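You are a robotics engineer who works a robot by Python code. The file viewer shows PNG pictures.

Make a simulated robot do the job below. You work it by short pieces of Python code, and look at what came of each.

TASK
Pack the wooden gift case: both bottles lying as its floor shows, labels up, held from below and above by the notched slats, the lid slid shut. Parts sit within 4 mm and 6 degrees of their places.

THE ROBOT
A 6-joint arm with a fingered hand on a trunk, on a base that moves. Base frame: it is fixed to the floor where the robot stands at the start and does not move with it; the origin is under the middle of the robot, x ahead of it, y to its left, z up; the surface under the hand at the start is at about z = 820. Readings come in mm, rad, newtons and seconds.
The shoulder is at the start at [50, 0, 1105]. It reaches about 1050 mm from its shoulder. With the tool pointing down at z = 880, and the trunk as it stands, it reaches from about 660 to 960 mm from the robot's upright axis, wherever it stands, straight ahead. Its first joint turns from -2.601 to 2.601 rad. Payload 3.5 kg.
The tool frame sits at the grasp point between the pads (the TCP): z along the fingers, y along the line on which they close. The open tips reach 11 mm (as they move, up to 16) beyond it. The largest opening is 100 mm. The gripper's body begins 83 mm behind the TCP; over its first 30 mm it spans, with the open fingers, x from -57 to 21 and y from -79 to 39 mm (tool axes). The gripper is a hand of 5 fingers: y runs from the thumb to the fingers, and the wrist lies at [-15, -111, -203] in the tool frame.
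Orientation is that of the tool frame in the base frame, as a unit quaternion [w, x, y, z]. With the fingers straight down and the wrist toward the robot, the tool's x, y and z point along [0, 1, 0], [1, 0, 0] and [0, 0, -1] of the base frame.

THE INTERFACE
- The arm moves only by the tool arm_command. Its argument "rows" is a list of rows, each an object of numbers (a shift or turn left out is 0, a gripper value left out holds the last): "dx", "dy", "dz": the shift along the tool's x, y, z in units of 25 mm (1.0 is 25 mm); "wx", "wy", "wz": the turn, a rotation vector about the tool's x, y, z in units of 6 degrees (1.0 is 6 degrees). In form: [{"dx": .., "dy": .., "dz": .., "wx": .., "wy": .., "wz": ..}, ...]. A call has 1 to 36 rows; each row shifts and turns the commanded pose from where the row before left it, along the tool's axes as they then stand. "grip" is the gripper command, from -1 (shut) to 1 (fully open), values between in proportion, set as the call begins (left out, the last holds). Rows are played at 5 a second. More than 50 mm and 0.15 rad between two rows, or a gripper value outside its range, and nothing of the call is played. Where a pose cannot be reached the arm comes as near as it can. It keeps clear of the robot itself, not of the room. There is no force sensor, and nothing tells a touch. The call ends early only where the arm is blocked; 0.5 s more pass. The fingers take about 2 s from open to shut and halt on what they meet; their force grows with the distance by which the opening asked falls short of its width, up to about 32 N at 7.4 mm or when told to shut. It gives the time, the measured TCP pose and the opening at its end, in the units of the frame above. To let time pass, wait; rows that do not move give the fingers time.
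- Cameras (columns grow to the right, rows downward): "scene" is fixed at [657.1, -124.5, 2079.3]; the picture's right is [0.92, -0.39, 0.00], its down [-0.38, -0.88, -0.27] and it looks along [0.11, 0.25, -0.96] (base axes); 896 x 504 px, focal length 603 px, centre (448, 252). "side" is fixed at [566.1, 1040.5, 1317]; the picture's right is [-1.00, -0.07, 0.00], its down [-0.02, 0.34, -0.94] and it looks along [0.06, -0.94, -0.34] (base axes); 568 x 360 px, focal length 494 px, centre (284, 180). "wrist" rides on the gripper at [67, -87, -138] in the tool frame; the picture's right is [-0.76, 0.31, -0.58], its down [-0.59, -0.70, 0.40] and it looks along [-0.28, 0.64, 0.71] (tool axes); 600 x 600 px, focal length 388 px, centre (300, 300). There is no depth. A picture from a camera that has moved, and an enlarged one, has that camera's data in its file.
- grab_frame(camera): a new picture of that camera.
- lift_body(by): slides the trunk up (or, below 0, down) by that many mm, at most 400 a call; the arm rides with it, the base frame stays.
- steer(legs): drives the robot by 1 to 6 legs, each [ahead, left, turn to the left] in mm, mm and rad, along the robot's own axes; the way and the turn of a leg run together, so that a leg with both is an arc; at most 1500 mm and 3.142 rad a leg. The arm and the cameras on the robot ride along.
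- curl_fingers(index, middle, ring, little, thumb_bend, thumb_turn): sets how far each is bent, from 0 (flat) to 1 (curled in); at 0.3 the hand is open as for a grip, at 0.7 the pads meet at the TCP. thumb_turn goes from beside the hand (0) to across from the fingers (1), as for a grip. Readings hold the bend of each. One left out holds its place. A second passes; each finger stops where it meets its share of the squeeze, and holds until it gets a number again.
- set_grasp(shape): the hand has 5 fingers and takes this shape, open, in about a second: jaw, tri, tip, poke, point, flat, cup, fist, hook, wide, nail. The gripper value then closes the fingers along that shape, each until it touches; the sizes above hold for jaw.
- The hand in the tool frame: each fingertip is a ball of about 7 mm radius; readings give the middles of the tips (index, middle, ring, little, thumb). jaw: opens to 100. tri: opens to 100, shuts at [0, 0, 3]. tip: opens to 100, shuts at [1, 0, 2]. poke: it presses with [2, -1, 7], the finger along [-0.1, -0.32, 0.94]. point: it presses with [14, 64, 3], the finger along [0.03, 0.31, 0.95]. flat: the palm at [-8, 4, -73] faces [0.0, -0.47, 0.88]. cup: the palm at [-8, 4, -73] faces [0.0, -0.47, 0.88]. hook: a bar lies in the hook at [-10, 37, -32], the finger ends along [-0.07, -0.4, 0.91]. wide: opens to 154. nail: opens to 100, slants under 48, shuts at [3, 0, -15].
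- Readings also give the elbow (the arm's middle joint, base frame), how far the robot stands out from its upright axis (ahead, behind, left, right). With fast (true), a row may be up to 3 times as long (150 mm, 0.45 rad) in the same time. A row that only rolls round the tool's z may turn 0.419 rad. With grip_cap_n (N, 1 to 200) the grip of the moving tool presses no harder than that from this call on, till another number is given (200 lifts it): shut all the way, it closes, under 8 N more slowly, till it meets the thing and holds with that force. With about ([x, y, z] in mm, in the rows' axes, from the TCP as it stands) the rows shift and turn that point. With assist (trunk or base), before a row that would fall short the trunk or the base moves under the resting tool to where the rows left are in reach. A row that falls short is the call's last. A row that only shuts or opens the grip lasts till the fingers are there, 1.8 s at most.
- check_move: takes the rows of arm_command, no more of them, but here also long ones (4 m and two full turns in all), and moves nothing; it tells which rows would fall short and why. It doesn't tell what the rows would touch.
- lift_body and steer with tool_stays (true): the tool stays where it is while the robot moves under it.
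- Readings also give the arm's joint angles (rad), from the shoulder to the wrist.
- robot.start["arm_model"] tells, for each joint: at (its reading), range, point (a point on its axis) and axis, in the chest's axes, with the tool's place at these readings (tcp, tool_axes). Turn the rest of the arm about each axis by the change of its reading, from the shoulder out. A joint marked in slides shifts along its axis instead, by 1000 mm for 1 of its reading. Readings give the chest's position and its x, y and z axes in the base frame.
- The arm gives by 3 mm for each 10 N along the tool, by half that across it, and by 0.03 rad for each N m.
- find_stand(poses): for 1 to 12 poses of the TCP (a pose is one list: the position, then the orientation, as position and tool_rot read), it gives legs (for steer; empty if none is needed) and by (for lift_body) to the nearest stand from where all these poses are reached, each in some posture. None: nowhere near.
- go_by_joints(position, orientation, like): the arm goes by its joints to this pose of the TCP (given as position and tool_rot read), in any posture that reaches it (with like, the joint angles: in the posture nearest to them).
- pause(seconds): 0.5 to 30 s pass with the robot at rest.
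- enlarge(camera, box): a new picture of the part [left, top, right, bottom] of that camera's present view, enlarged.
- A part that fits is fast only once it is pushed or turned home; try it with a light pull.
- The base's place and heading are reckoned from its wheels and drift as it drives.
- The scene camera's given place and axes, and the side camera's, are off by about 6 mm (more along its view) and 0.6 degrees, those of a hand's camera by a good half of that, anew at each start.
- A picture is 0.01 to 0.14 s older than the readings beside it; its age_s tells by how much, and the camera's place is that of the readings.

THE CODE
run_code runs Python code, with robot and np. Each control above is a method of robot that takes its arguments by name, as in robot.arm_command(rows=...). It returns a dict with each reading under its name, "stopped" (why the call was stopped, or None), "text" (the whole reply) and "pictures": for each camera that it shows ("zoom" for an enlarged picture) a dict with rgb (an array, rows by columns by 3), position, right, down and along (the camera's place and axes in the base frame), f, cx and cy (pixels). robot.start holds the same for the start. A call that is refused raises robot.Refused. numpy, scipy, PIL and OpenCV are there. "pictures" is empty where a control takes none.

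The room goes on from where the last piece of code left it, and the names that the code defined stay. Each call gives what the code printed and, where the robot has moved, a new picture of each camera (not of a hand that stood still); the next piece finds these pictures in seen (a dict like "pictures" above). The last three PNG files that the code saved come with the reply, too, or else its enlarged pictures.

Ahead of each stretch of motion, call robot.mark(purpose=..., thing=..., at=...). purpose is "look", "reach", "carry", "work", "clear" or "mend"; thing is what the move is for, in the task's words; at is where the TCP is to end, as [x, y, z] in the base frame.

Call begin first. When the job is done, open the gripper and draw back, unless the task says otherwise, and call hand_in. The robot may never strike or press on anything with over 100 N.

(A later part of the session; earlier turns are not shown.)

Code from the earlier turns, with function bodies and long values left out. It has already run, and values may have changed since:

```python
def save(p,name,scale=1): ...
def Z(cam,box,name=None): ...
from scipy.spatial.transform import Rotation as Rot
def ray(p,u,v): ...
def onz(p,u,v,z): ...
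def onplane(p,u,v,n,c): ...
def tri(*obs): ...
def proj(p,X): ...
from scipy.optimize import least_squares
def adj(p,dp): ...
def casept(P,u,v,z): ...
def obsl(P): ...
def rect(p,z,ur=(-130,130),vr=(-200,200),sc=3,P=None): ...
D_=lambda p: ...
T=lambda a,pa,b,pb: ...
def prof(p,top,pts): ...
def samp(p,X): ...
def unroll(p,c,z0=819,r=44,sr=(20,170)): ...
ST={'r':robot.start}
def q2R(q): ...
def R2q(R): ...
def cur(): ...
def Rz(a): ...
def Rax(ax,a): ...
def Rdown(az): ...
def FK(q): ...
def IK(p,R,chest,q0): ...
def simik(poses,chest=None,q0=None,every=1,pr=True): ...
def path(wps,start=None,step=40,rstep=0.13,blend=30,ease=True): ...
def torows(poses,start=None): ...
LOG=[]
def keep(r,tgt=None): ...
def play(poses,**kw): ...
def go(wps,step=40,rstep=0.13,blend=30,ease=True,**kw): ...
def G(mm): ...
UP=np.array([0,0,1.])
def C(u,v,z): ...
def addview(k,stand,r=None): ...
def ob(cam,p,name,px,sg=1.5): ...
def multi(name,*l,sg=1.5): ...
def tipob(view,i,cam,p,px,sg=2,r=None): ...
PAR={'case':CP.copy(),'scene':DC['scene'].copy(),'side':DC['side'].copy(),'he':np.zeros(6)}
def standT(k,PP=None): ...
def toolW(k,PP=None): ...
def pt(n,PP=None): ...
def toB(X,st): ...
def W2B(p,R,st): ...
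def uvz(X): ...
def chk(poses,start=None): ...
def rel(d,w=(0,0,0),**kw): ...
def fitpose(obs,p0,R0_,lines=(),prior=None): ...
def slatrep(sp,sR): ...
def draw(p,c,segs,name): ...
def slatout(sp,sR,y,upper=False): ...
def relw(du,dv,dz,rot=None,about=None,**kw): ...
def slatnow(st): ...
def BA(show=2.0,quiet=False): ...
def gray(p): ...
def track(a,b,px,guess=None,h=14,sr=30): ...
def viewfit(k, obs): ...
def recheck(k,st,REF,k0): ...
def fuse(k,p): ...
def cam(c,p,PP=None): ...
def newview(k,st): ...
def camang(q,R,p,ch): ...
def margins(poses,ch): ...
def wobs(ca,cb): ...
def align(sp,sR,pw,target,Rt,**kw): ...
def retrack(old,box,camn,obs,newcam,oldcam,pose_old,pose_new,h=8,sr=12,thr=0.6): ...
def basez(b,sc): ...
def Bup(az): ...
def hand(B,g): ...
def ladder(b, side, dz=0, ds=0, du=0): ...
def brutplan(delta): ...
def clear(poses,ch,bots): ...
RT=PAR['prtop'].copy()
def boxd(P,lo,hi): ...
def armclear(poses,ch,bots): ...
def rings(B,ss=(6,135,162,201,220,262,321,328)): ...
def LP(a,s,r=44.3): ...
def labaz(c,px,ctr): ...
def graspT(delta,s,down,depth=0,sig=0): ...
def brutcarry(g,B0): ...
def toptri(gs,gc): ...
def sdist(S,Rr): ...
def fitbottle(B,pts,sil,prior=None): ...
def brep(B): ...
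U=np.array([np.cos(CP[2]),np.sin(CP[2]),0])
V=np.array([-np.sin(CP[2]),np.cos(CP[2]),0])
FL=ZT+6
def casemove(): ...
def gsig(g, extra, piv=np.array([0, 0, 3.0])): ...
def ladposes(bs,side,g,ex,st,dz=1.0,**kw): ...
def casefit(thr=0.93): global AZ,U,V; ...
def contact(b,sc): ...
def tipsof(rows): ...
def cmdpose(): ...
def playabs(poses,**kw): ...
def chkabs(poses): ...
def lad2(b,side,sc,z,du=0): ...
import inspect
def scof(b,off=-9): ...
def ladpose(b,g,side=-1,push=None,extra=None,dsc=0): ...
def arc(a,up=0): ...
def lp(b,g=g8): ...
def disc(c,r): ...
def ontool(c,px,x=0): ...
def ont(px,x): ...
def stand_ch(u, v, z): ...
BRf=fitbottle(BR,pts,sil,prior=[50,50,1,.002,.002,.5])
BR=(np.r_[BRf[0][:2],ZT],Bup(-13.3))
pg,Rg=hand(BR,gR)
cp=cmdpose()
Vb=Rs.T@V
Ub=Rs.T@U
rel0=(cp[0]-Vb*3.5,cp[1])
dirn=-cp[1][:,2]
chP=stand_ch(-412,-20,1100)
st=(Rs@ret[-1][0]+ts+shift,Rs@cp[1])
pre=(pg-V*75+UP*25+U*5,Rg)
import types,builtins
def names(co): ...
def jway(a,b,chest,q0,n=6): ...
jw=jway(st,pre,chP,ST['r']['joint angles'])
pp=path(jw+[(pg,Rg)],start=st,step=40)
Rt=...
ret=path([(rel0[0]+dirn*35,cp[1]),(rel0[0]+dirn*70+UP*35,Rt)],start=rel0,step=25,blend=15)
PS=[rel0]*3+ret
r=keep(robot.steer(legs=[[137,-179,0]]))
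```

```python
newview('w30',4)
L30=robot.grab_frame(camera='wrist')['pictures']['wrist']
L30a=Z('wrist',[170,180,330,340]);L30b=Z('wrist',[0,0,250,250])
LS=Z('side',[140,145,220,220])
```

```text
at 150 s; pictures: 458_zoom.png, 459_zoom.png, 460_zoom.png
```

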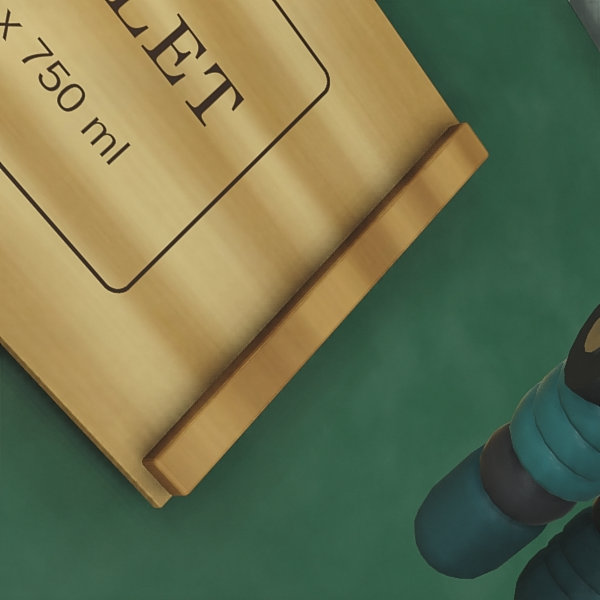

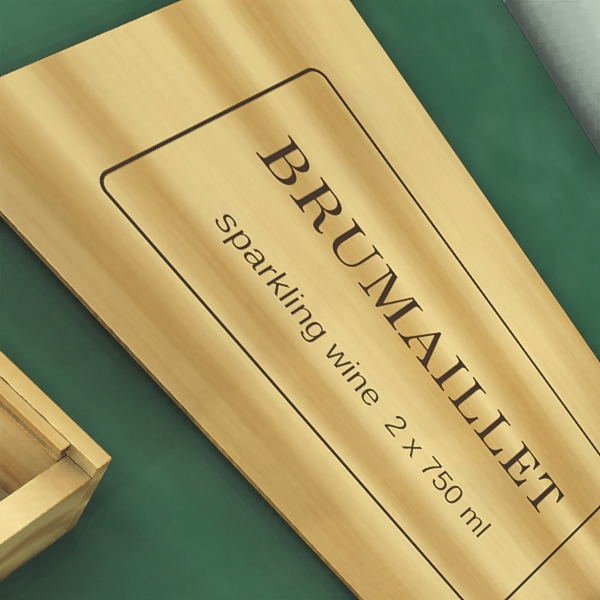

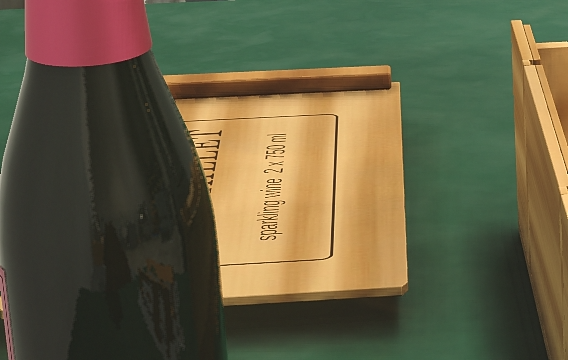

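```python
cb=cam('w30',L30b)
print('corner pred',proj(cb,C(109.65,-182.1,946.9)),'seen (111,459)',uvz(onz(cb,111,459,946.9)))
ch4=np.array(ST['r']['chest position']);cp=cmdpose()
preB=W2B(pg-V*70+UP*25+U*3,Rg,4)
wp=jway(cp,preB,ch4,ST['r']['joint angles'])
PS=path(wp,start=cp,step=45,rstep=0.14)
print(len(PS),margins(PS+[W2B(pg,Rg,4)],ch4)[::2].round(0))
print(armclear(PS[::3]+[(pg,Rg)],ch4,[RT]).round(0))
if chkabs(PS+path([W2B(pg,Rg,4)],start=PS[-1])):
    r=playabs(PS,grip=0.9)
    newview('w31',4)
    RA=Z('scene',[470,170,600,300]);RB=Z('side',[90,70,190,150])
```

```text
corner pred [102.7 454.1] seen (111,459) [ 110.4 -184.6  946.9]
16 [[592.  97.  46.  30.]
 [621.  99.  49.  26.]
 [651. 101.  52.  22.]
 [682. 102.  55.  18.]
 [713. 104.  58.  14.]
 [743. 106.  62.  10.]
 [773. 107.  66.   6.]
 [799. 109.  69.   2.]
 [796. 104.  71.  -0.]]
[[224. 309. 465. 240. 471.]
 [204. 299. 452. 193. 346.]
 [181. 286. 433. 201. 225.]
 [155. 268. 405. 214. 122.]
 [126. 247. 368. 233.  48.]
 [106. 230. 339. 246.  28.]
 [ 97. 222. 307. 224. -14.]]
check: every row is in reach
fingertips at the last pose, as now bent (base frame): [[914.0, 182.0, 1123.0], [914.0, 182.0, 1105.0], [934.0, 121.0, 1092.0], [941.0, 118.0, 1082.0], [889.0, 129.0, 1114.0]]
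t=153.7 pos [ 925.1   88.4 1138.8] gap 95.2 stopped None err [-0.2  1.4 -0.5] roterr(deg) [-0.31, -0.26, -0.15]
  q [-0.133, 1.602, 0.0, 0.325, 1.576, -1.902, 0.031] chest [212.1, -211.7, 1099.7]
at 154 s; pictures: scene, wrist, side, 473_zoom.png, 474_zoom.png
```

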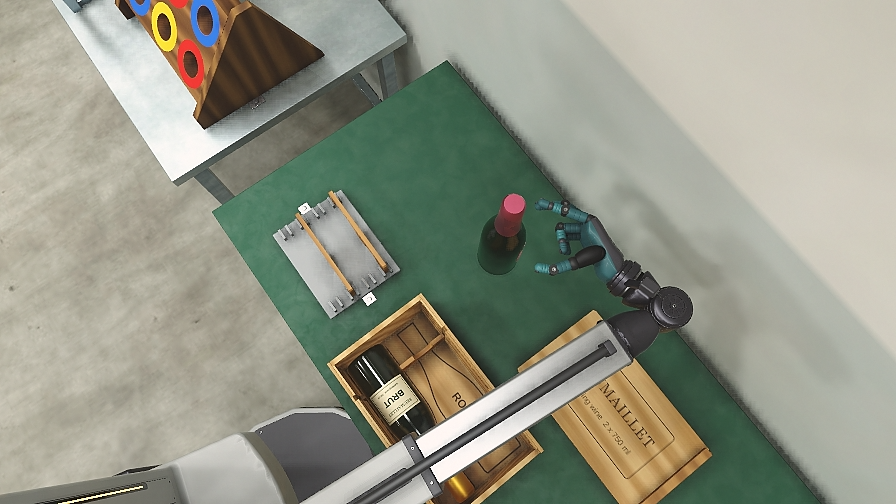

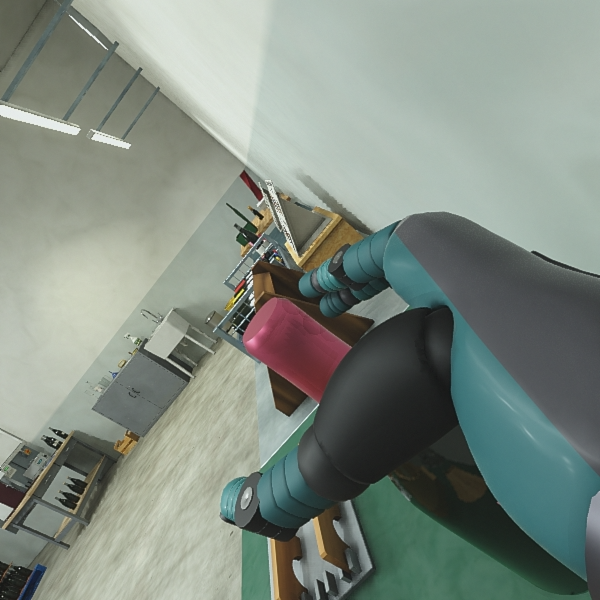

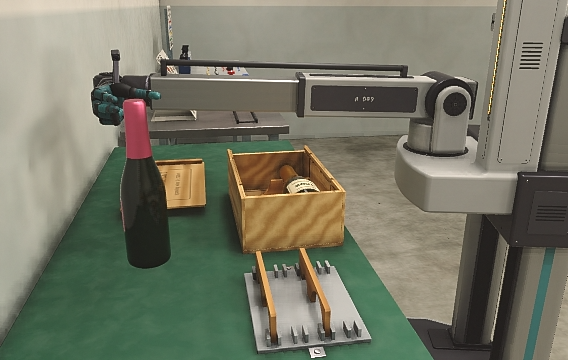

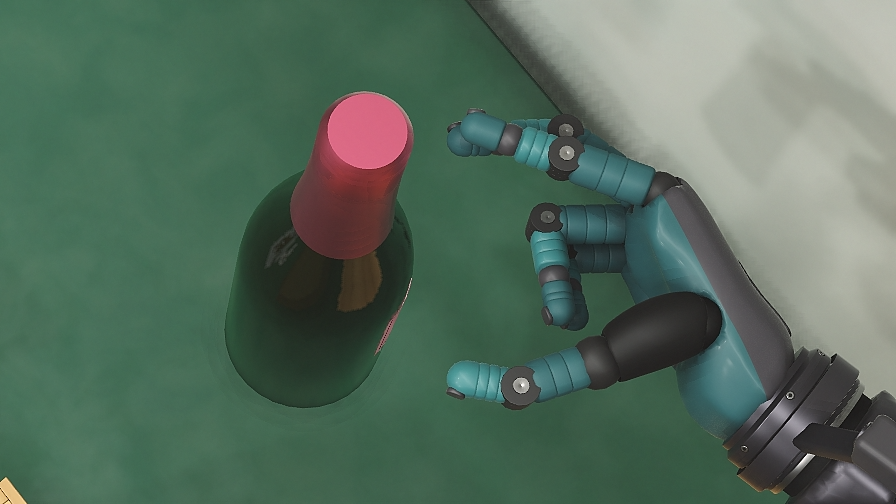

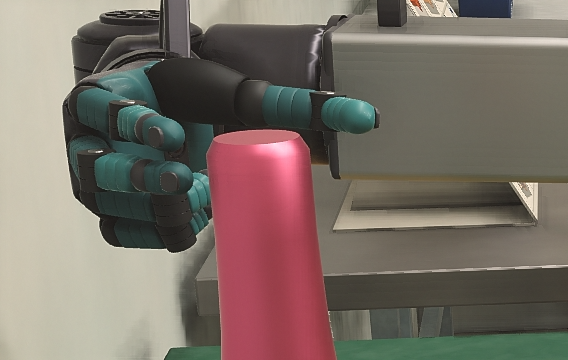

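```python
ra=cam('scene',RA);rb=cam('side',RB);pw,Rw=toolW('w31');ft=np.array(ST['r']['fingertips']);print(ft,ST['r']['bend'])
obs=[(0,(482,129),(166,135)),(1,(463,139),(176,178)),(4,(465,377),(358,116))]
D=[]
for i,a,b in obs:
    X,res=tri((ra,*a),(rb,*b));P=pw+Rw@ft[i];D.append(X-P);print(i,res,X-P)
print('ring pip',ontool(ra,(546,217),-21),'ring dip',ontool(ra,(553,278),-27),'idx pip',ontool(ra,(567,153),19))
W=robot.grab_frame(camera='wrist')['pictures']['wrist'];cw=cam('w31',W)
Wz=Z('wrist',[220,270,380,430]);cwz=cam('w31',Wz)
draw(Wz,cwz,rings(BRf,(297,321,328)),'a.png')
```

```text
[[ 10.   52.4   1.5]
 [ -8.   54.    3.2]
 [-22.8 -17.1 -40.9]
 [-32.7 -16.2 -49.3]
 [  0.2 -54.6   2.6]] [0.32, 0.32, 0.93, 0.96, 0.32, 0.98]
0 [0.5, 0.5] [ 2.2 -0.6 -1.6]
1 [0.3, 0.3] [-1.1  1.2 -1. ]
4 [0.2, 0.2] [-1.2  0.8 -0.2]
ring pip [-21.   25.1 -33.5] ring dip [-27.   -0.6 -37.7] idx pip [ 19.   40.2 -35.2]
at 154 s; pictures: a.png
```

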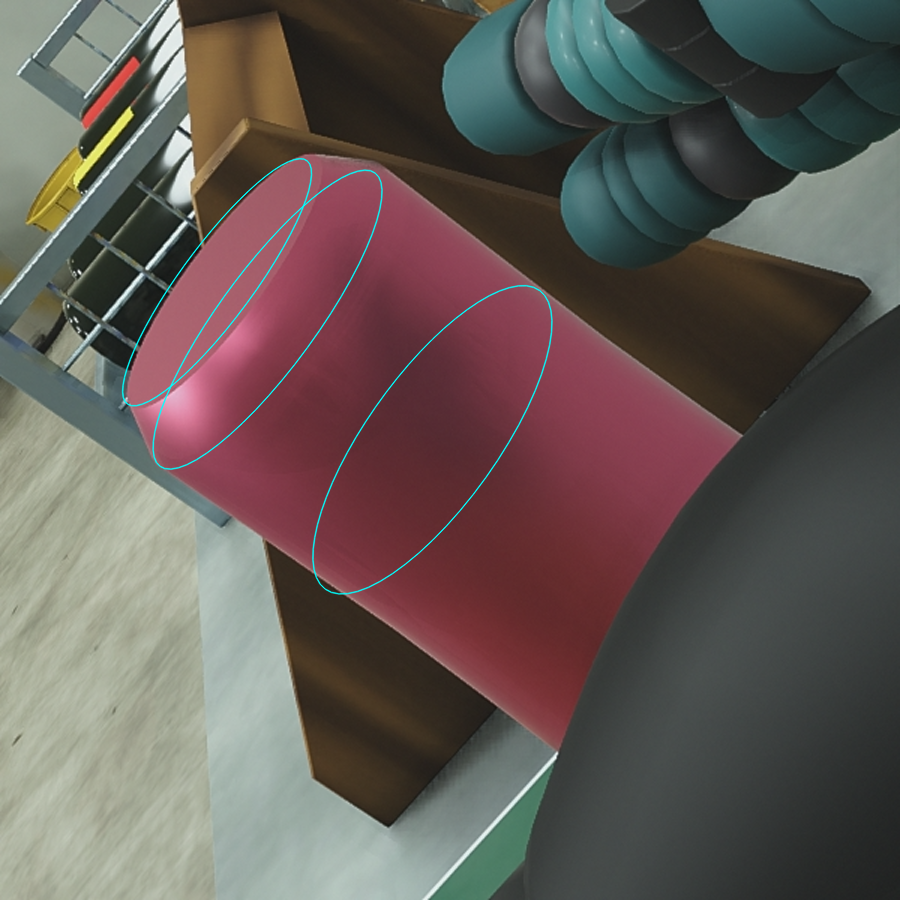

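```python
gR=graspT(13,292,False,depth=1.5)
pg,Rg=hand(BR,gR);pg=pg+Rg[:,1]*0.5
cp=cmdpose();gb=W2B(pg,Rg,4)
mid=(gb[0]-gb[1][:,2]*13-gb[1][:,1]*4+UP*4,gb[1])
PS=path([mid,gb],start=cp,step=22,blend=12)
Bb=W2B(BR[0],BR[1],4)[0]
for p,R in PS:
    n=R.T@(Bb-p);print(n[1:].round(0),'clear',min(np.hypot(*(n[1:]-ft[i][1:]))-28 for i in(0,1,4)).round(0),margins([(p,R)],ch4)[0].round(0))
if chkabs(PS):
    r=playabs(PS)
    r=keep(robot.arm_command(rows=[{}],grip=-1,grip_cap_n=200));print(r['fingertips'])
    newview('w32',4)
    RA=Z('scene',[470,170,600,300]);RB=Z('side',[90,80,200,280])
```

```text
[43. 44.] clear 15.0 [804. 108.  69.   1.]
[30. 35.] clear 12.0 [803. 107.  70.   1.]
[17. 26.] clear 15.0 [803. 106.  70.   1.]
[ 5. 16.] clear 21.0 [803. 105.  70.   0.]
[-0.  7.] clear 25.0 [799. 104.  71.  -0.]
[-2.  2.] clear 25.0 [796. 104.  71.  -0.]
check: every row is in reach
fingertips at the last pose, as now bent (base frame): [[927.0, 202.0, 1122.0], [925.0, 205.0, 1104.0], [934.0, 121.0, 1090.0], [942.0, 118.0, 1080.0], [878.0, 106.0, 1113.0]]
t=155.3 pos [ 904.2  154.4 1113.8] gap 95.2 stopped None err [-0.6 -0.   0.5] roterr(deg) [-0.31, -0.26, -0.15]
  q [-0.218, 1.571, 0.0, 0.316, 1.566, -1.817, -0.002] chest [212.1, -211.6, 1099.7]
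t=158.2 pos [ 903.8  154.4 1113.9] gap 36.3 stopped None
  q [-0.218, 1.571, 0.0, 0.314, 1.566, -1.817, -0.002] chest [211.9, -211.4, 1099.7]
[[9.1, 24.5, 4.1], [-8.7, 24.1, 3.6], [-23.3, -17.4, -42.0], [-33.2, -16.1, -50.1], [-0.4, -27.1, 2.6]]
at 158 s; pictures: scene, wrist, side, 491_zoom.png, 492_zoom.png
```

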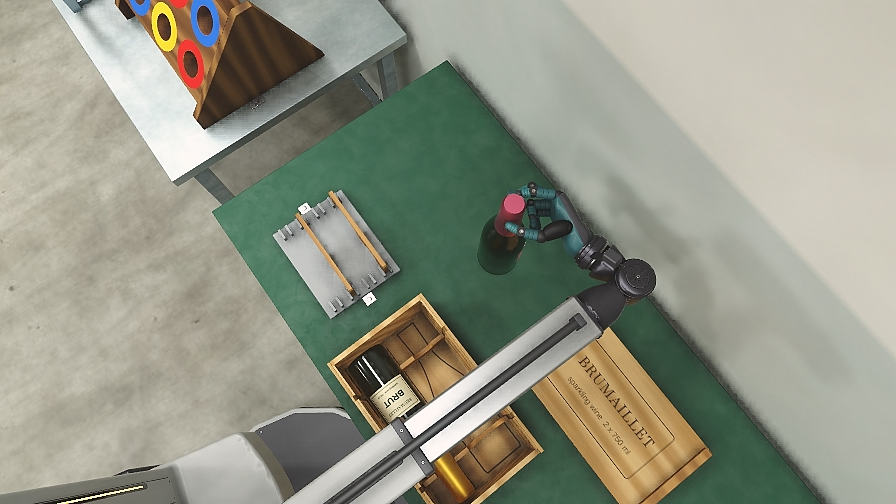

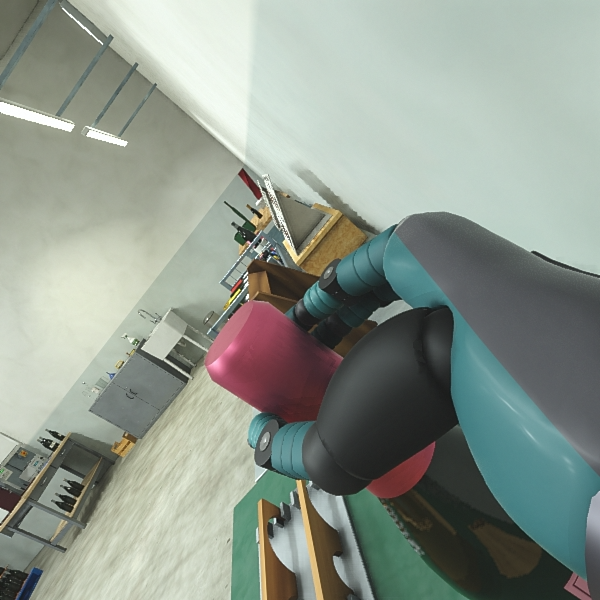

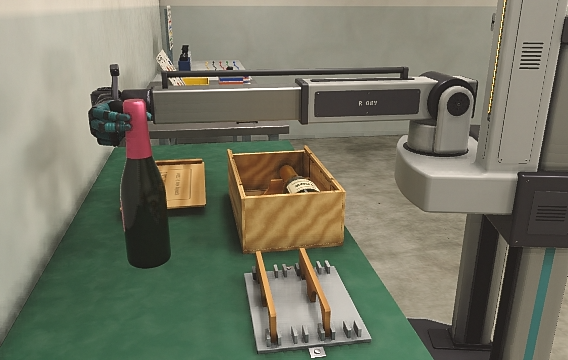

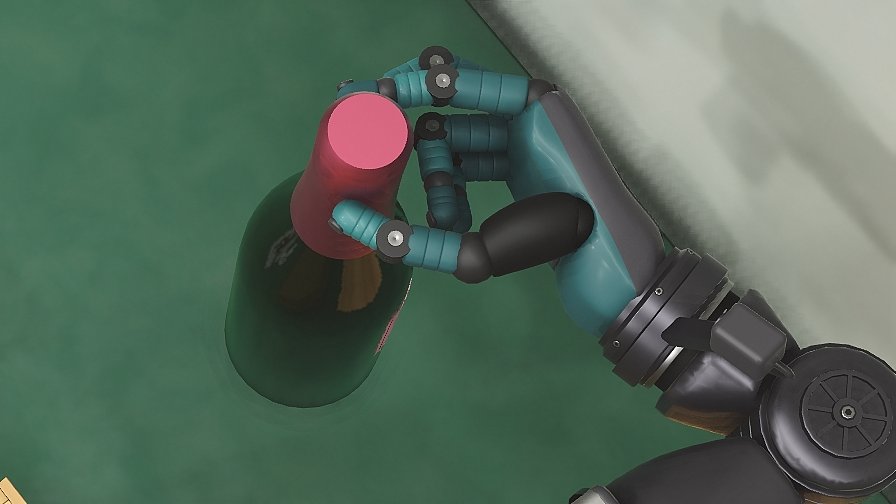

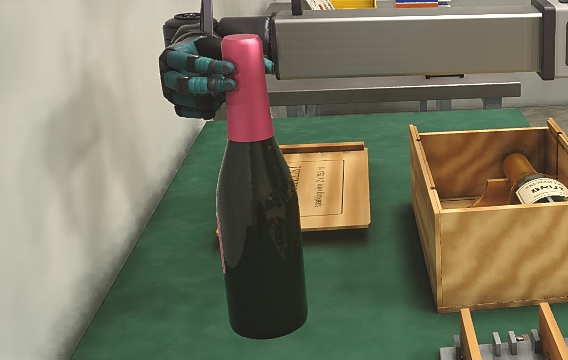

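```python
g_=robot.grab_frame(camera='wrist');print(g_['text'][:900])
print([(round(l['time'],1),l['finger_gap'],l['bend']) for l in LOG[-32:]])
```

```text
taken
[(76.9, 51.7, [0.48, 0.91, 0.94, 0.96, 0.48, 1.0]), (83.5, 51.7, [0.48, 0.91, 0.94, 0.96, 0.48, 1.0]), (84.4, 97.6, [0.3, 0.32, 0.94, 0.96, 0.3, 0.98]), (90.0, 82.3, [0.37, 0.37, 0.94, 0.96, 0.37, 0.98]), (91.4, 82.3, [0.37, 0.37, 0.94, 0.96, 0.37, 0.98]), (93.3, 33.5, [0.55, 0.57, 0.98, 1.0, 0.55, 1.0]), (94.0, 30.3, [0.56, 0.58, 1.0, 1.0, 0.55, 1.0]), (96.1, 27.1, [0.64, 0.64, 1.0, 1.0, 0.55, 1.0]), (97.1, 24.1, [0.65, 0.67, 1.0, 1.0, 0.55, 0.98]), (98.8, 23.4, [0.65, 0.67, 1.0, 1.0, 0.55, 1.0]), (100.5, 61.7, [0.46, 0.46, 0.94, 0.97, 0.44, 1.0]), (101.0, 61.4, [0.46, 0.46, 0.93, 0.96, 0.45, 1.0]), (102.9, 65.2, [0.44, 0.44, 0.93, 0.96, 0.43, 0.99]), (105.0, 32.2, [0.56, 0.56, 0.97, 1.0, 0.55, 1.0]), (106.8, 30.5, [0.56, 0.57, 1.0, 1.0, 0.55, 0.99]), (107.8, 30.5, [0.56, 0.57, 1.0, 1.0, 0.55, 1.0]), (115.9, 30.9, [0.57, 0.57, 1.0, 1.0, 0.55, 1.0]), (118.0, 30.3, [0.56, 0.57, 1.0, 1.0, 0.55, 0.99]), (121.5, 29.7, [0.56, 0.56, 1.0, 1.0, 0.55, 1.0]), (124.3, 30.0, [0.56, 0.57, 1.0, 1.0, 0.55, 1.0]), (127.5, 30.1, [0.56, 0.56, 1.0, 1.0, 0.58, 1.0]), (130.4, 29.2, [0.56, 0.57, 1.0, 1.0, 0.55, 0.99]), (132.2, 29.1, [0.55, 0.57, 1.0, 1.0, 0.55, 0.99]), (135.9, 29.2, [0.55, 0.56, 1.0, 1.0, 0.55, 1.0]), (139.4, 30.4, [0.56, 0.55, 1.0, 1.0, 0.58, 1.0]), (141.6, 30.5, [0.56, 0.56, 1.0, 1.0, 0.58, 1.0]), (144.4, 44.1, [0.53, 0.52, 0.93, 0.96, 0.52, 1.0]), (147.6, 44.1, [0.53, 0.52, 0.93, 0.96, 0.52, 1.0]), (149.6, 44.1, [0.53, 0.52, 0.93, 0.96, 0.52, 1.0]), (153.7, 95.2, [0.32, 0.32, 0.93, 0.96, 0.32, 0.98]), (155.3, 95.2, [0.32, 0.32, 0.93, 0.96, 0.32, 0.98]), (158.2, 36.3, [0.57, 0.57, 0.94, 0.97, 0.55, 1.0])]
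at 158 s; pictures: none, as the robot has not moved
```

```python
cp=cmdpose()
PS=[cp]*3+[(cp[0]+UP*h,cp[1]) for h in (2,5,10,17,25,30)]
robot.mark(purpose='carry',thing='Rose bottle',at=[float(x) for x in hand(lad2(0,1,0,51.6),gR)[0]])
r=playabs(PS);print(r['fingertips'],r['bend'])
newview('w33',4)
RA=Z('scene',[470,170,600,300]);RB=Z('side',[90,80,200,280])
```

```text
t=161.3 pos [ 905.6  153.7 1143.2] gap 28.1 stopped None err [ 0.6 -0.6  0.1] roterr(deg) [-0.17, 0.08, -0.12]
  q [-0.216, 1.607, 0.0, 0.316, 1.58, -1.817, 0.038] chest [213.6, -210.3, 1100.1]
[[8.8, 22.0, 4.6], [-8.9, 23.5, 3.7], [-22.1, -18.9, -54.7], [-32.7, -17.6, -63.1], [-1.7, -27.0, 2.6]] [0.58, 0.57, 1.0, 1.0, 0.58, 1.0]
at 161 s; pictures: scene, wrist, side, 503_zoom.png, 504_zoom.png
```

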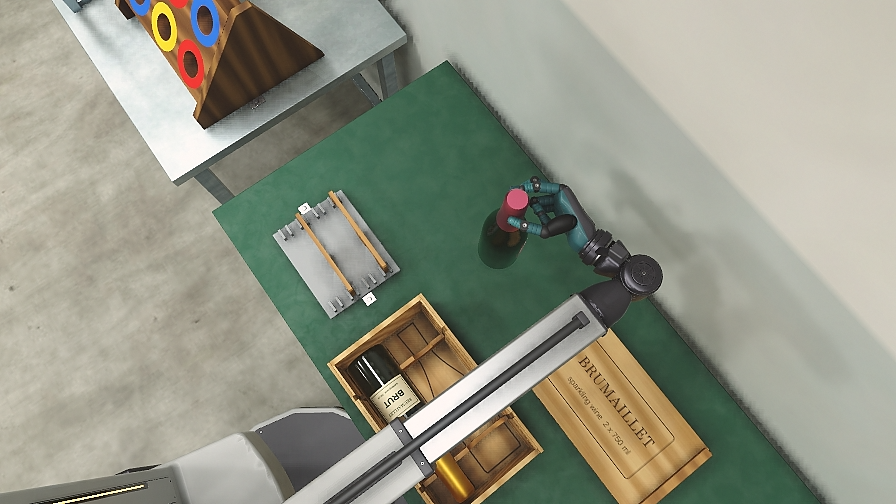

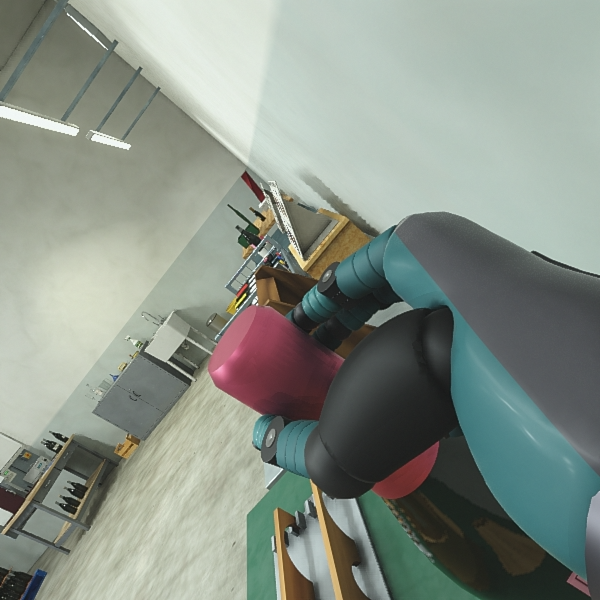

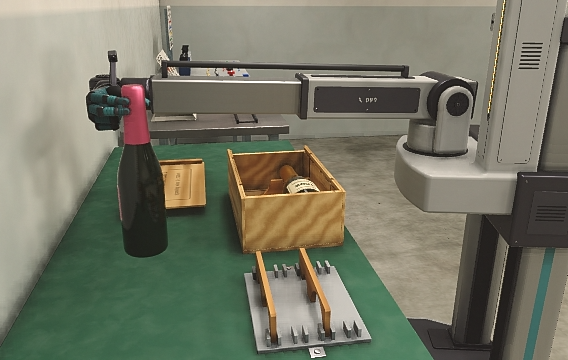

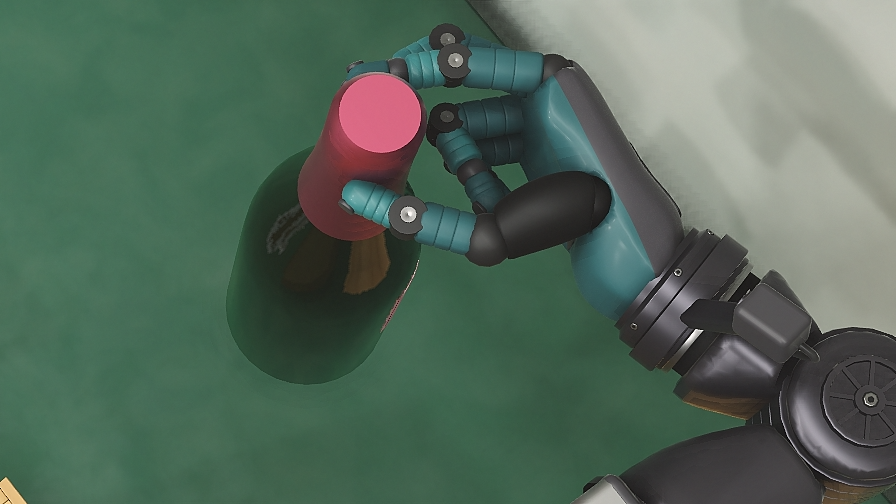

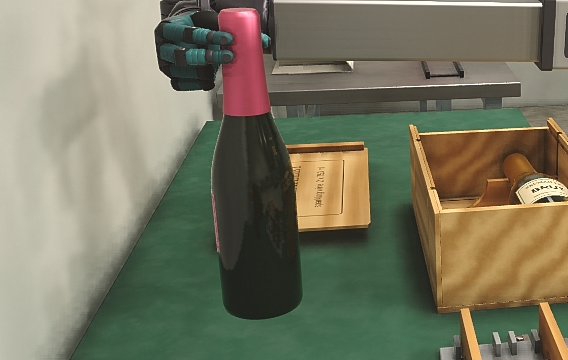

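```python
ra=cam('scene',RA);rb=cam('side',RB);pw,Rw=toolW('w33')
B0=(pw-Rw@gR[1].T@gR[0],Rw@gR[1].T);brep(B0)
R1=Z('scene',[505,226,535,266]);R2=Z('side',[108,180,136,230]);Wz=Z('wrist',[190,280,350,440]);Wl=Z('wrist',[520,520,600,600])
```

```text
base [301.6 167.3 851.1] top [ 302.2  168.5 1179.1] label dir(u,v,z) [0.884, -0.467, -0.0]
at 161 s; pictures: 507_zoom.png, 508_zoom.png, 509_zoom.png
```

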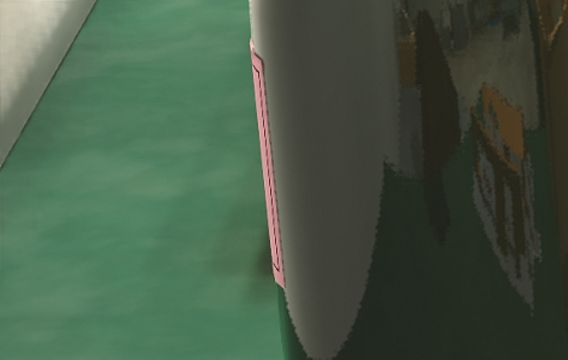

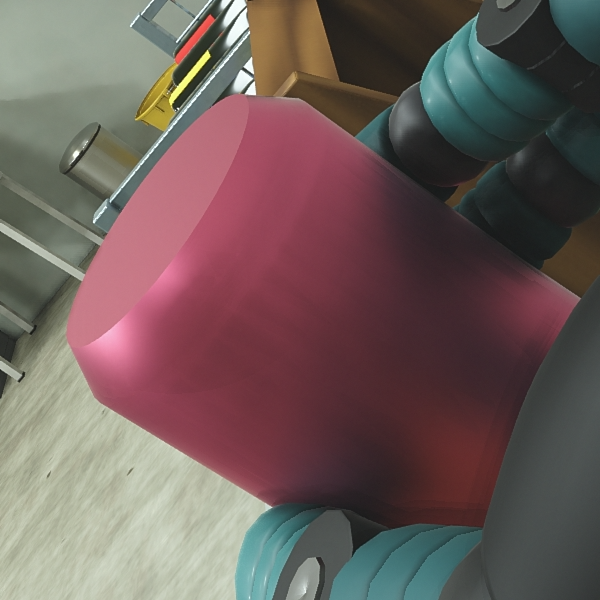

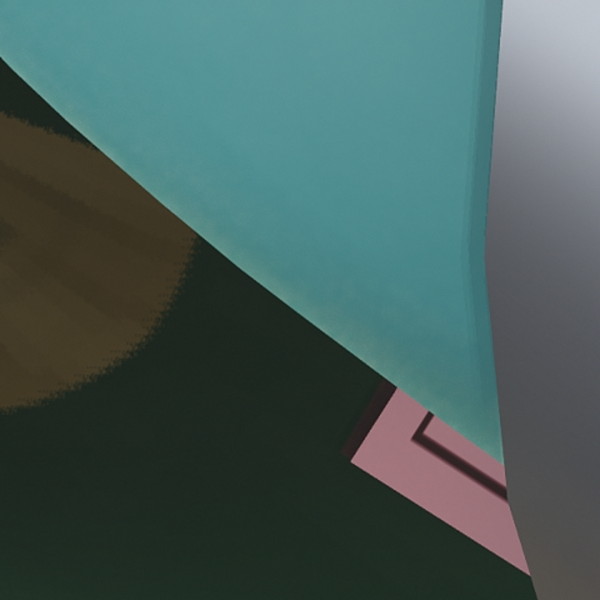

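```python
r2=cam('side',R2);cwz=cam('w33',Wz);cwl=cam('w33',Wl)
pts=[(r2,np.array([263,59.]),LP(55,138.2)),(r2,np.array([286,289.]),LP(55,73.5)),(ra,np.array([379,113.]),(0,0,328)),(cwl,np.array([351,461.]),LP(-55,138.2)),(cwz,np.array([163,216.]),(0,0,328))]
for c,px,X in pts: print(px,proj(c,B0[0]+B0[1]@np.array(X)))
sil=[(r2,(249,20)),(r2,(282,350)),(ra,(226,305)),(ra,(306,384)),(ra,(250,205)),(rb,(302,280)),(rb,(295,195)),(rb,(262,319)),(cwz,(350,131)),(cwz,(540,272)),(cwz,(120,414)),(cwz,(250,490))]
B1=fitbottle(B0,pts,sil);brep(B1)
h1=(B1[1].T@(pw-B1[0]),B1[1].T@Rw);print(np.round(h1[0],1),np.round(h1[1],3).tolist(),'delta',np.degrees(np.arctan2(h1[1][1,2],-h1[1][0,2])))
```

```text
[263.  59.] [267.4  49.8]
[286. 289.] [294.  273.8]
[379. 113.] [376.5 106.5]
[351. 461.] [313.4 523.8]
[163. 216.] [133.4 201.3]
res mm [-0.9  0.8 -0.6  0.1  0.8 -0.3 -0.1 -0.3 -0.8  0.2  0.1 -0.3 -0.1 -1.4  0.2 -0.3 -0.9 -0.1  0.8 -0.5  0.2 -0.7]
base [305.  174.3 848.5] top [ 302.9  165.9 1176.4] label dir(u,v,z) [0.899, -0.438, -0.006]
[  0.3   2.  294.7] [[-0.005, 0.256, -0.967], [0.03, 0.966, 0.256], [1.0, -0.027, -0.013]] delta 14.820963523483606
at 161 s; pictures: none, as the robot has not moved
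```

```python
cp=cmdpose();Rs,ts=standT(4);Ub=Rs.T@U;Vb=Rs.T@V
PS=path([(cp[0]+UP*125-Ub*45,cp[1])],start=cp,step=30)
print(margins(PS,ch4)[:,0].max())
if chkabs(PS):
    r=playabs(PS)
    r=keep(robot.steer(legs=[[-194,-50,0]]))
    PAR['st5']=PAR['st4'].copy();ch5=np.array(ST['r']['chest position'])
    print('shoulder',uvz(ch5+[50.6,0,0]),r['fingertips'])
    cp=cmdpose()
    hov=W2B(*hand(lad2(90,1,45,146),h1),5)
    PS=path([hov],start=cp,step=24,rstep=0.085)
    print(len(PS),margins(PS,ch5)[::3].round(0))
    if chkabs(PS):
        r=playabs(PS);print(r['fingertips'])
        newview('w34',5)
        RA=Z('scene',[440,380,570,504]);RB=Z('side',[200,20,330,200])
```

```text
792.1912303777788
check: every row is in reach
fingertips at the last pose, as now bent (base frame): [[867.0, 164.0, 1277.0], [869.0, 165.0, 1259.0], [902.0, 102.0, 1246.0], [910.0, 100.0, 1236.0], [847.0, 120.0, 1266.0]]
t=162.9 pos [ 861.4  143.7 1269.3] gap 28.4 stopped None err [-0.1  1.1  1.2] roterr(deg) [-0.1, -0.02, -0.01]
  q [-0.216, 1.775, 0.0, 0.284, 1.621, -1.813, 0.208] chest [213.3, -210.3, 1100.1]
t=164.6 pos [ 661.    92.7 1268.4] gap 27.5 stopped None
  q [-0.216, 1.775, 0.0, 0.284, 1.618, -1.812, 0.213] chest [14.9, -262.3, 1101.7]
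shoulder [-612.1  -22.2 1101.7] [[8.3, 22.4, 4.0], [-8.8, 22.9, 3.8], [-22.1, -18.9, -54.7], [-32.7, -17.6, -63.1], [-3.5, -27.4, 3.1]]
15 [[754. 103.  81.  12.]
 [708.  95.  86.  12.]
 [666.  87.  92.  13.]
 [630.  79.  98.  14.]
 [601.  70. 105.  15.]]
check: every row is in reach
fingertips at the last pose, as now bent (base frame): [[755.0, -183.0, 1275.0], [756.0, -184.0, 1258.0], [714.0, -243.0, 1247.0], [715.0, -251.0, 1237.0], [706.0, -184.0, 1266.0]]
t=168.7 pos [ 734.3 -186.8 1266.5] gap 27.9 stopped None err [ 1.1  0.7 -1.5] roterr(deg) [-0.07, -0.2, 0.02]
  q [0.229, 1.838, 0.0, 0.113, 1.426, -1.169, 0.314] chest [13.3, -263.0, 1101.7]
[[8.3, 22.4, 4.0], [-12.3, 23.1, 4.0], [-22.1, -18.9, -54.7], [-32.7, -17.6, -63.1], [-3.5, -27.4, 3.1]]
at 169 s; pictures: scene, wrist, side, 534_zoom.png, 535_zoom.png
```

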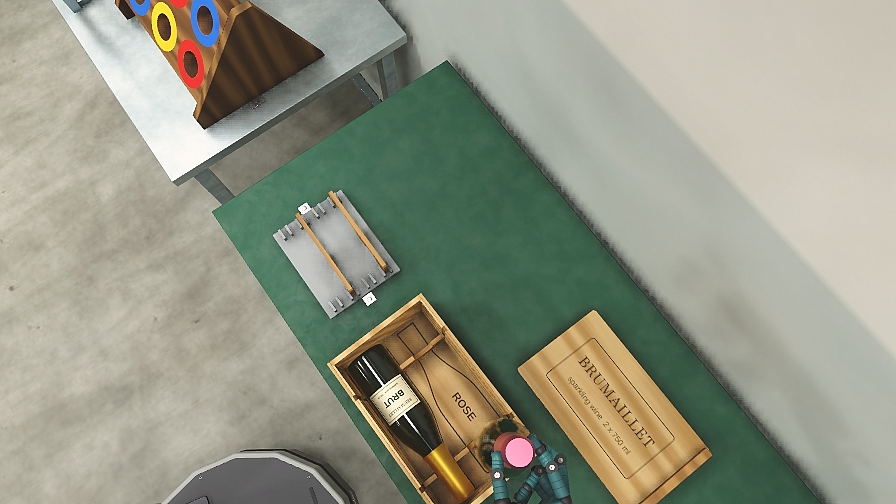

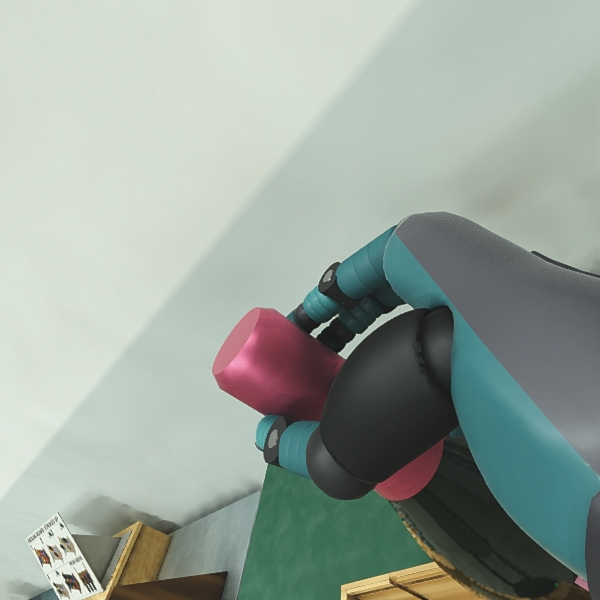

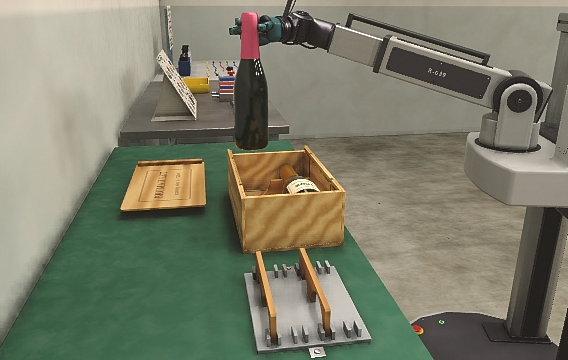

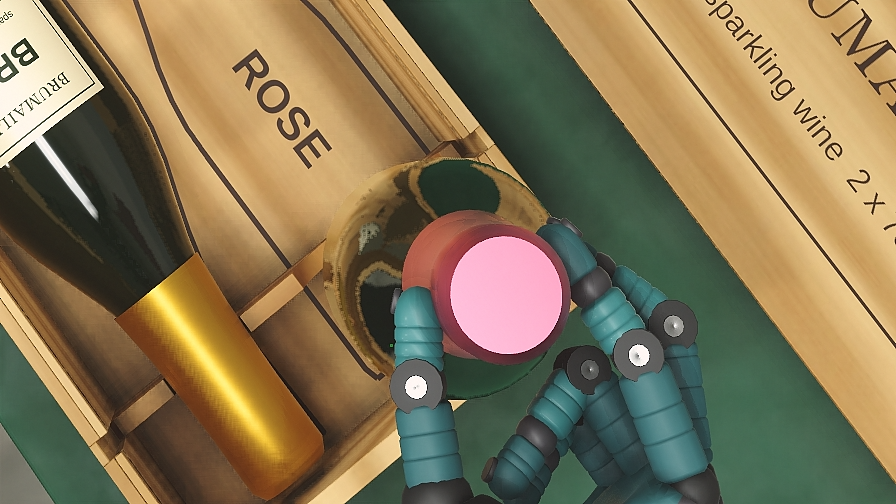

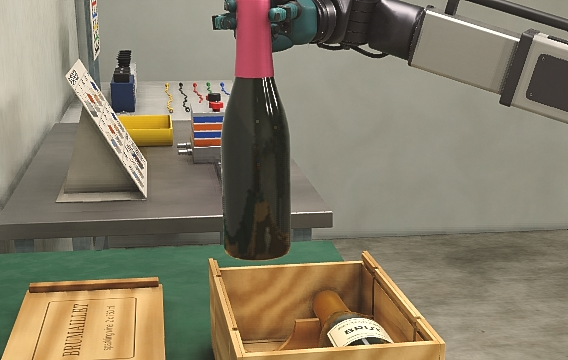

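```python
RC=Z('side',[215,5,295,160]);Wz=Z('wrist',[190,280,350,440]);Wl=Z('wrist',[330,400,600,600])
```

```text
at 169 s; pictures: 537_zoom.png, 538_zoom.png, 539_zoom.png
```

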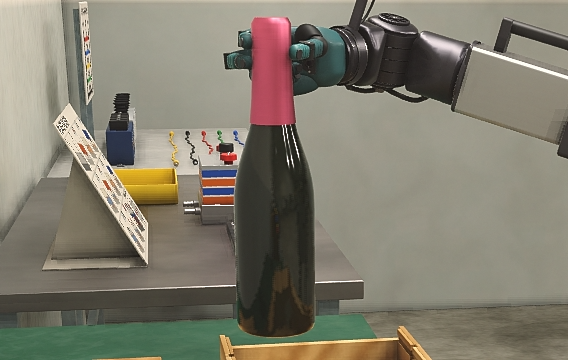

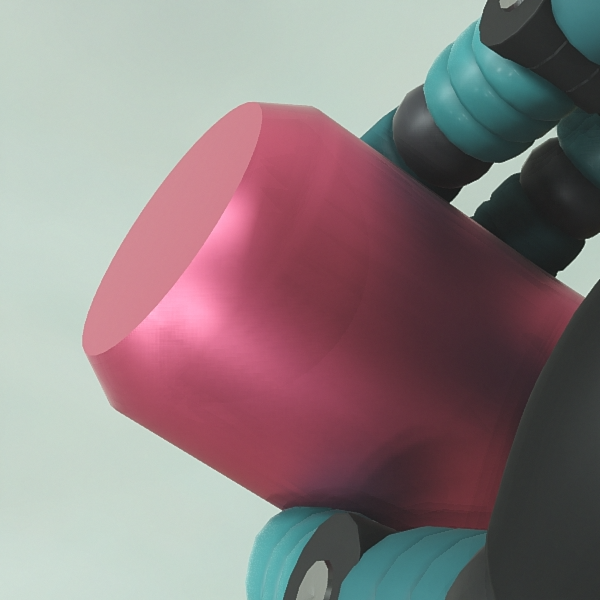

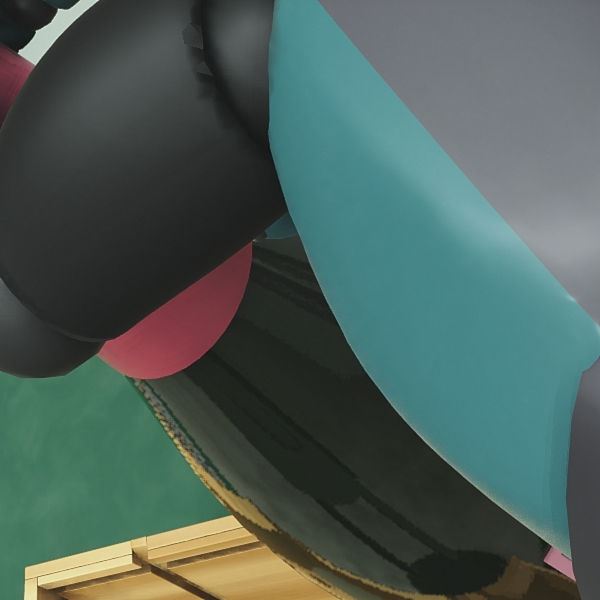

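```python
def fitB(B,view,st,pts,sil,prior=(50,50,50,.5,.5,.5),sps=5):
    # pts/sil: (camname or view id, pic, px[,X]); also fits the stand's xy
    k='st%d'%st;s0=PAR[k].copy()
    def f(x):
        PP=dict(PAR);PP[k]=s0+np.r_[x[6:8],0];R=Rot.from_rotvec(x[3:6]).as_matrix()@B[1];o=B[0]+x[:3];r=[]
        for n,p,px,X in pts:
            c=cam(n,p,PP);W=o+R@np.array(X,float);r+=list((proj(c,W)-px)*np.linalg.norm(W-c['position'])/c['f'])
        for n,p,px in sil:
            c=cam(n,p,PP);a,d=ray(c,*px);a=R.T@(a-o);d=R.T@d;t0=(np.array([0,0,160])-a)@d;P=a+d*(t0+np.arange(-200,200,0.7))[:,None]
            r.append(sdist(P[:,2],np.hypot(P[:,0],P[:,1])).min())
        return np.r_[r,x[:6]/np.array(prior),x[6:]/sps]
    s=least_squares(f,np.zeros(8),x_scale=[1,1,1,.01,.01,.01,1,1],loss='soft_l1',f_scale=.7);print('res mm',s.fun[:-8],'stand corr',s.x[6:])
    PAR[k]=s0+np.r_[s.x[6:8],0]
    return B[0]+s.x[:3],Rot.from_rotvec(s.x[3:6]).as_matrix()@B[1]
def inhand(B,view,side=1):
    pw,Rw=toolW(view);h=(B[1].T@(pw-B[0]),B[1].T@Rw)
    b=np.degrees(np.arctan2(B[1][2,2],side*B[1][:,2]@V));sc=162.3+side*uvz(B[0])[1]
    print('grip',np.round(h[0],1),'delta %.1f sigma %.1f'%(np.degrees(np.arctan2(h[1][1,2],-h[1][0,2])),np.degrees(np.arcsin(h[1][2,2]))),'beta %.1f sc %.1f z %.1f'%(b,sc,B[0][2]-FL),'rest',np.round(contact(b,sc),1),'tcp',uvz(pw));return h
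pw,Rw=toolW('w34');B0=(pw-Rw@h1[1].T@h1[0],Rw@h1[1].T);brep(B0)
pts=[('scene',RA,(506,295),(0,0,328)),('w34',Wz,(177,223),(0,0,328)),('w34',Wl,(544,560),LP(-55,138.2))]
sil=[('scene',RA,p) for p in [(323,270),(450,157),(365,184),(520,180),(490,395),(360,352)]]+[('side',RC,p) for p in [(237,300),(315,300),(234,210),(314,200),(276,337),(270,17),(252,40),(290,40),(250,120),(295,120)]]+[('w34',Wz,p) for p in [(360,138),(560,280),(130,418),(260,495)]]+[('w34',Wl,p) for p in [(135,385),(200,480),(300,572)]]
B1=fitB(B0,'w34',5,pts,sil);brep(B1);h2=inhand(B1,'w34')
c_=cam('w34',Wl);print(proj(c_,C(109.65,182.1,946.9)))
draw(RA,cam('scene',RA),rings(B1),'a.png');draw(RC,cam('side',RC),rings(B1,(0,6,135,220,328)),'b.png')
```

```text
base [  51.  -118.2  971.8] top [  50.1 -117.4 1299.8] label dir(u,v,z) [0.001, -1.0, 0.002]
res mm [ 0.1 -0.1 -0.9  0.1  0.1  0.1  0.   0.2 -0.5  0.9 -0.1 -0.2 -1.  -0.5 -0.8 -0.2 -0.1  0.2 -1.1 -0.9 -0.3 -0.1  0.5 -0.6  0.4 -0.3 -0.8  1.8  0.2] stand corr [ 0.5 -1.8]
base [  49.9 -125.3  970.1] top [  50.4 -119.5 1298. ] label dir(u,v,z) [-0.002, -1.0, 0.018]
grip [ -0.4   1.9 296.4] delta 14.7 sigma 0.2 beta 89.0 sc 37.0 z 142.8 rest [25.3 35.1 33.9  0.7] tcp [  52.3 -119.6 1266.4]
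[ 24.1 564.2]
at 169 s; pictures: a.png, b.png
```

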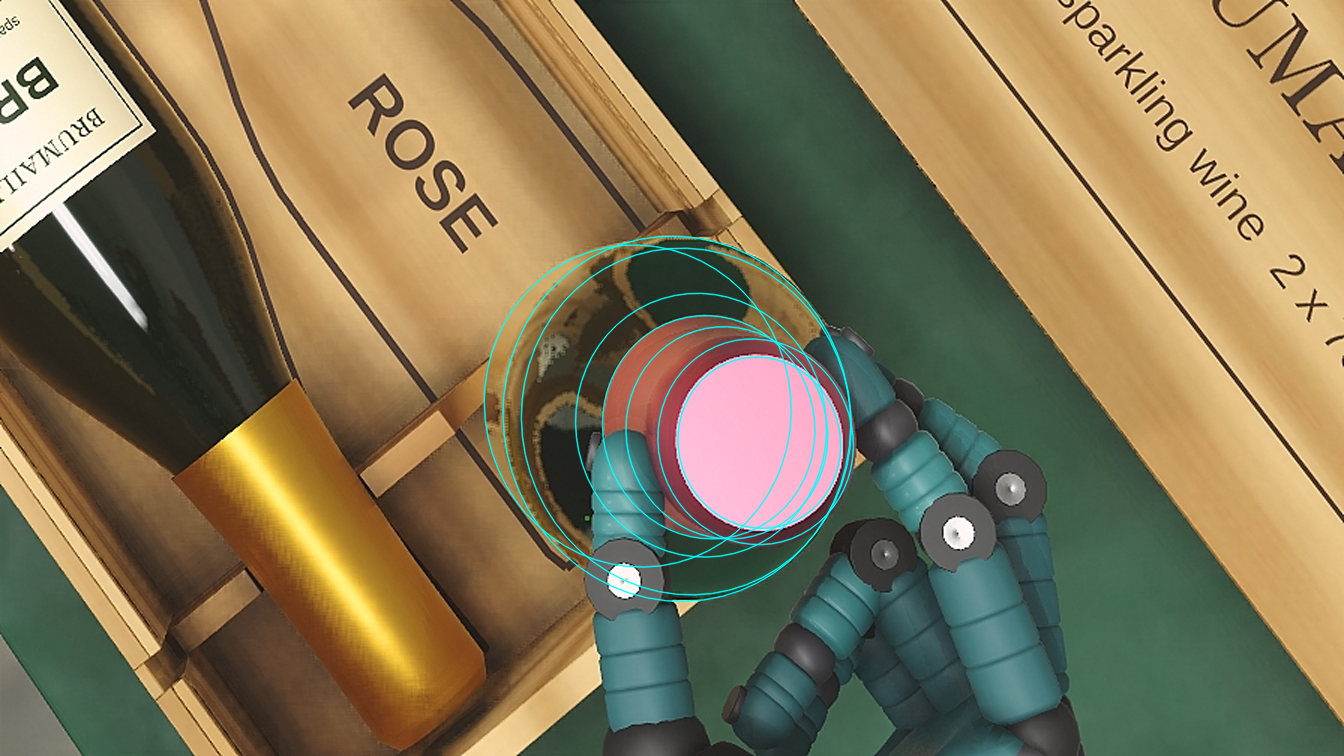

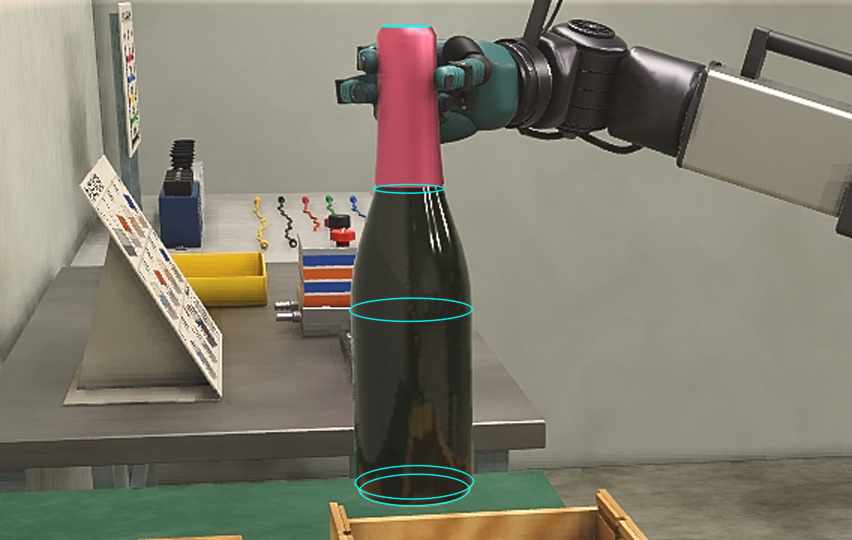

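```python
cp=cmdpose();Rs,ts=standT(5);Ub=Rs.T@U;Vb=Rs.T@V
sg=1 if (Rax(Ub,1)@(-UP))@Vb<0 else -1   # turn that swings the base toward -v
tab=[(1.5,-5,0),(3,-14,0),(4,-28,0),(4,-44,0),(3.5,-60,0),(2,-76,.2),(0,-89,.4),(-2.5,-99,.7),(-4.3,-106,1),(-4.8,-111,1.2),(-4.8,-115,1.2),(-4.8,-118.5,1.2),(-4.8,-120.5,1.2)]
PS=[(cp[0]+Vb*a+UP*h-Ub*min(1,-h/30)*1.0,Rax(Ub,sg*r_)@cp[1]) for a,h,r_ in tab]
if chkabs(PS):
    r=playabs(PS);print(r['fingertips'])
    casefit();newview('w35',5)
    RA=Z('scene',[440,380,570,504]);RC=Z('side',[215,60,295,200]);Wz=Z('wrist',[190,280,350,440]);Wl=Z('wrist',[330,400,600,600])
```

```text
check: every row is in reach
fingertips at the last pose, as now bent (base frame): [[756.0, -188.0, 1155.0], [756.0, -189.0, 1135.0], [714.0, -248.0, 1128.0], [716.0, -256.0, 1118.0], [707.0, -189.0, 1145.0]]
t=171.7 pos [ 732.3 -193.5 1150. ] gap 28.0 stopped None err [-1.2 -1.1  2.4] roterr(deg) [0.36, -0.44, -0.08]
  q [0.237, 1.644, 0.0, 0.094, 1.506, -1.157, 0.089] chest [12.3, -263.0, 1100.9]
[[6.1, 21.7, 3.9], [-8.4, 23.1, 2.6], [-22.1, -18.9, -54.7], [-32.7, -17.6, -63.1], [-2.3, -26.4, 2.8]]
case shift u,v -0.8 4.4 turn 0.09 deg, n=4 res 0.04
at 172 s; pictures: scene, wrist, side, 556_zoom.png, 557_zoom.png, 558_zoom.png
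```

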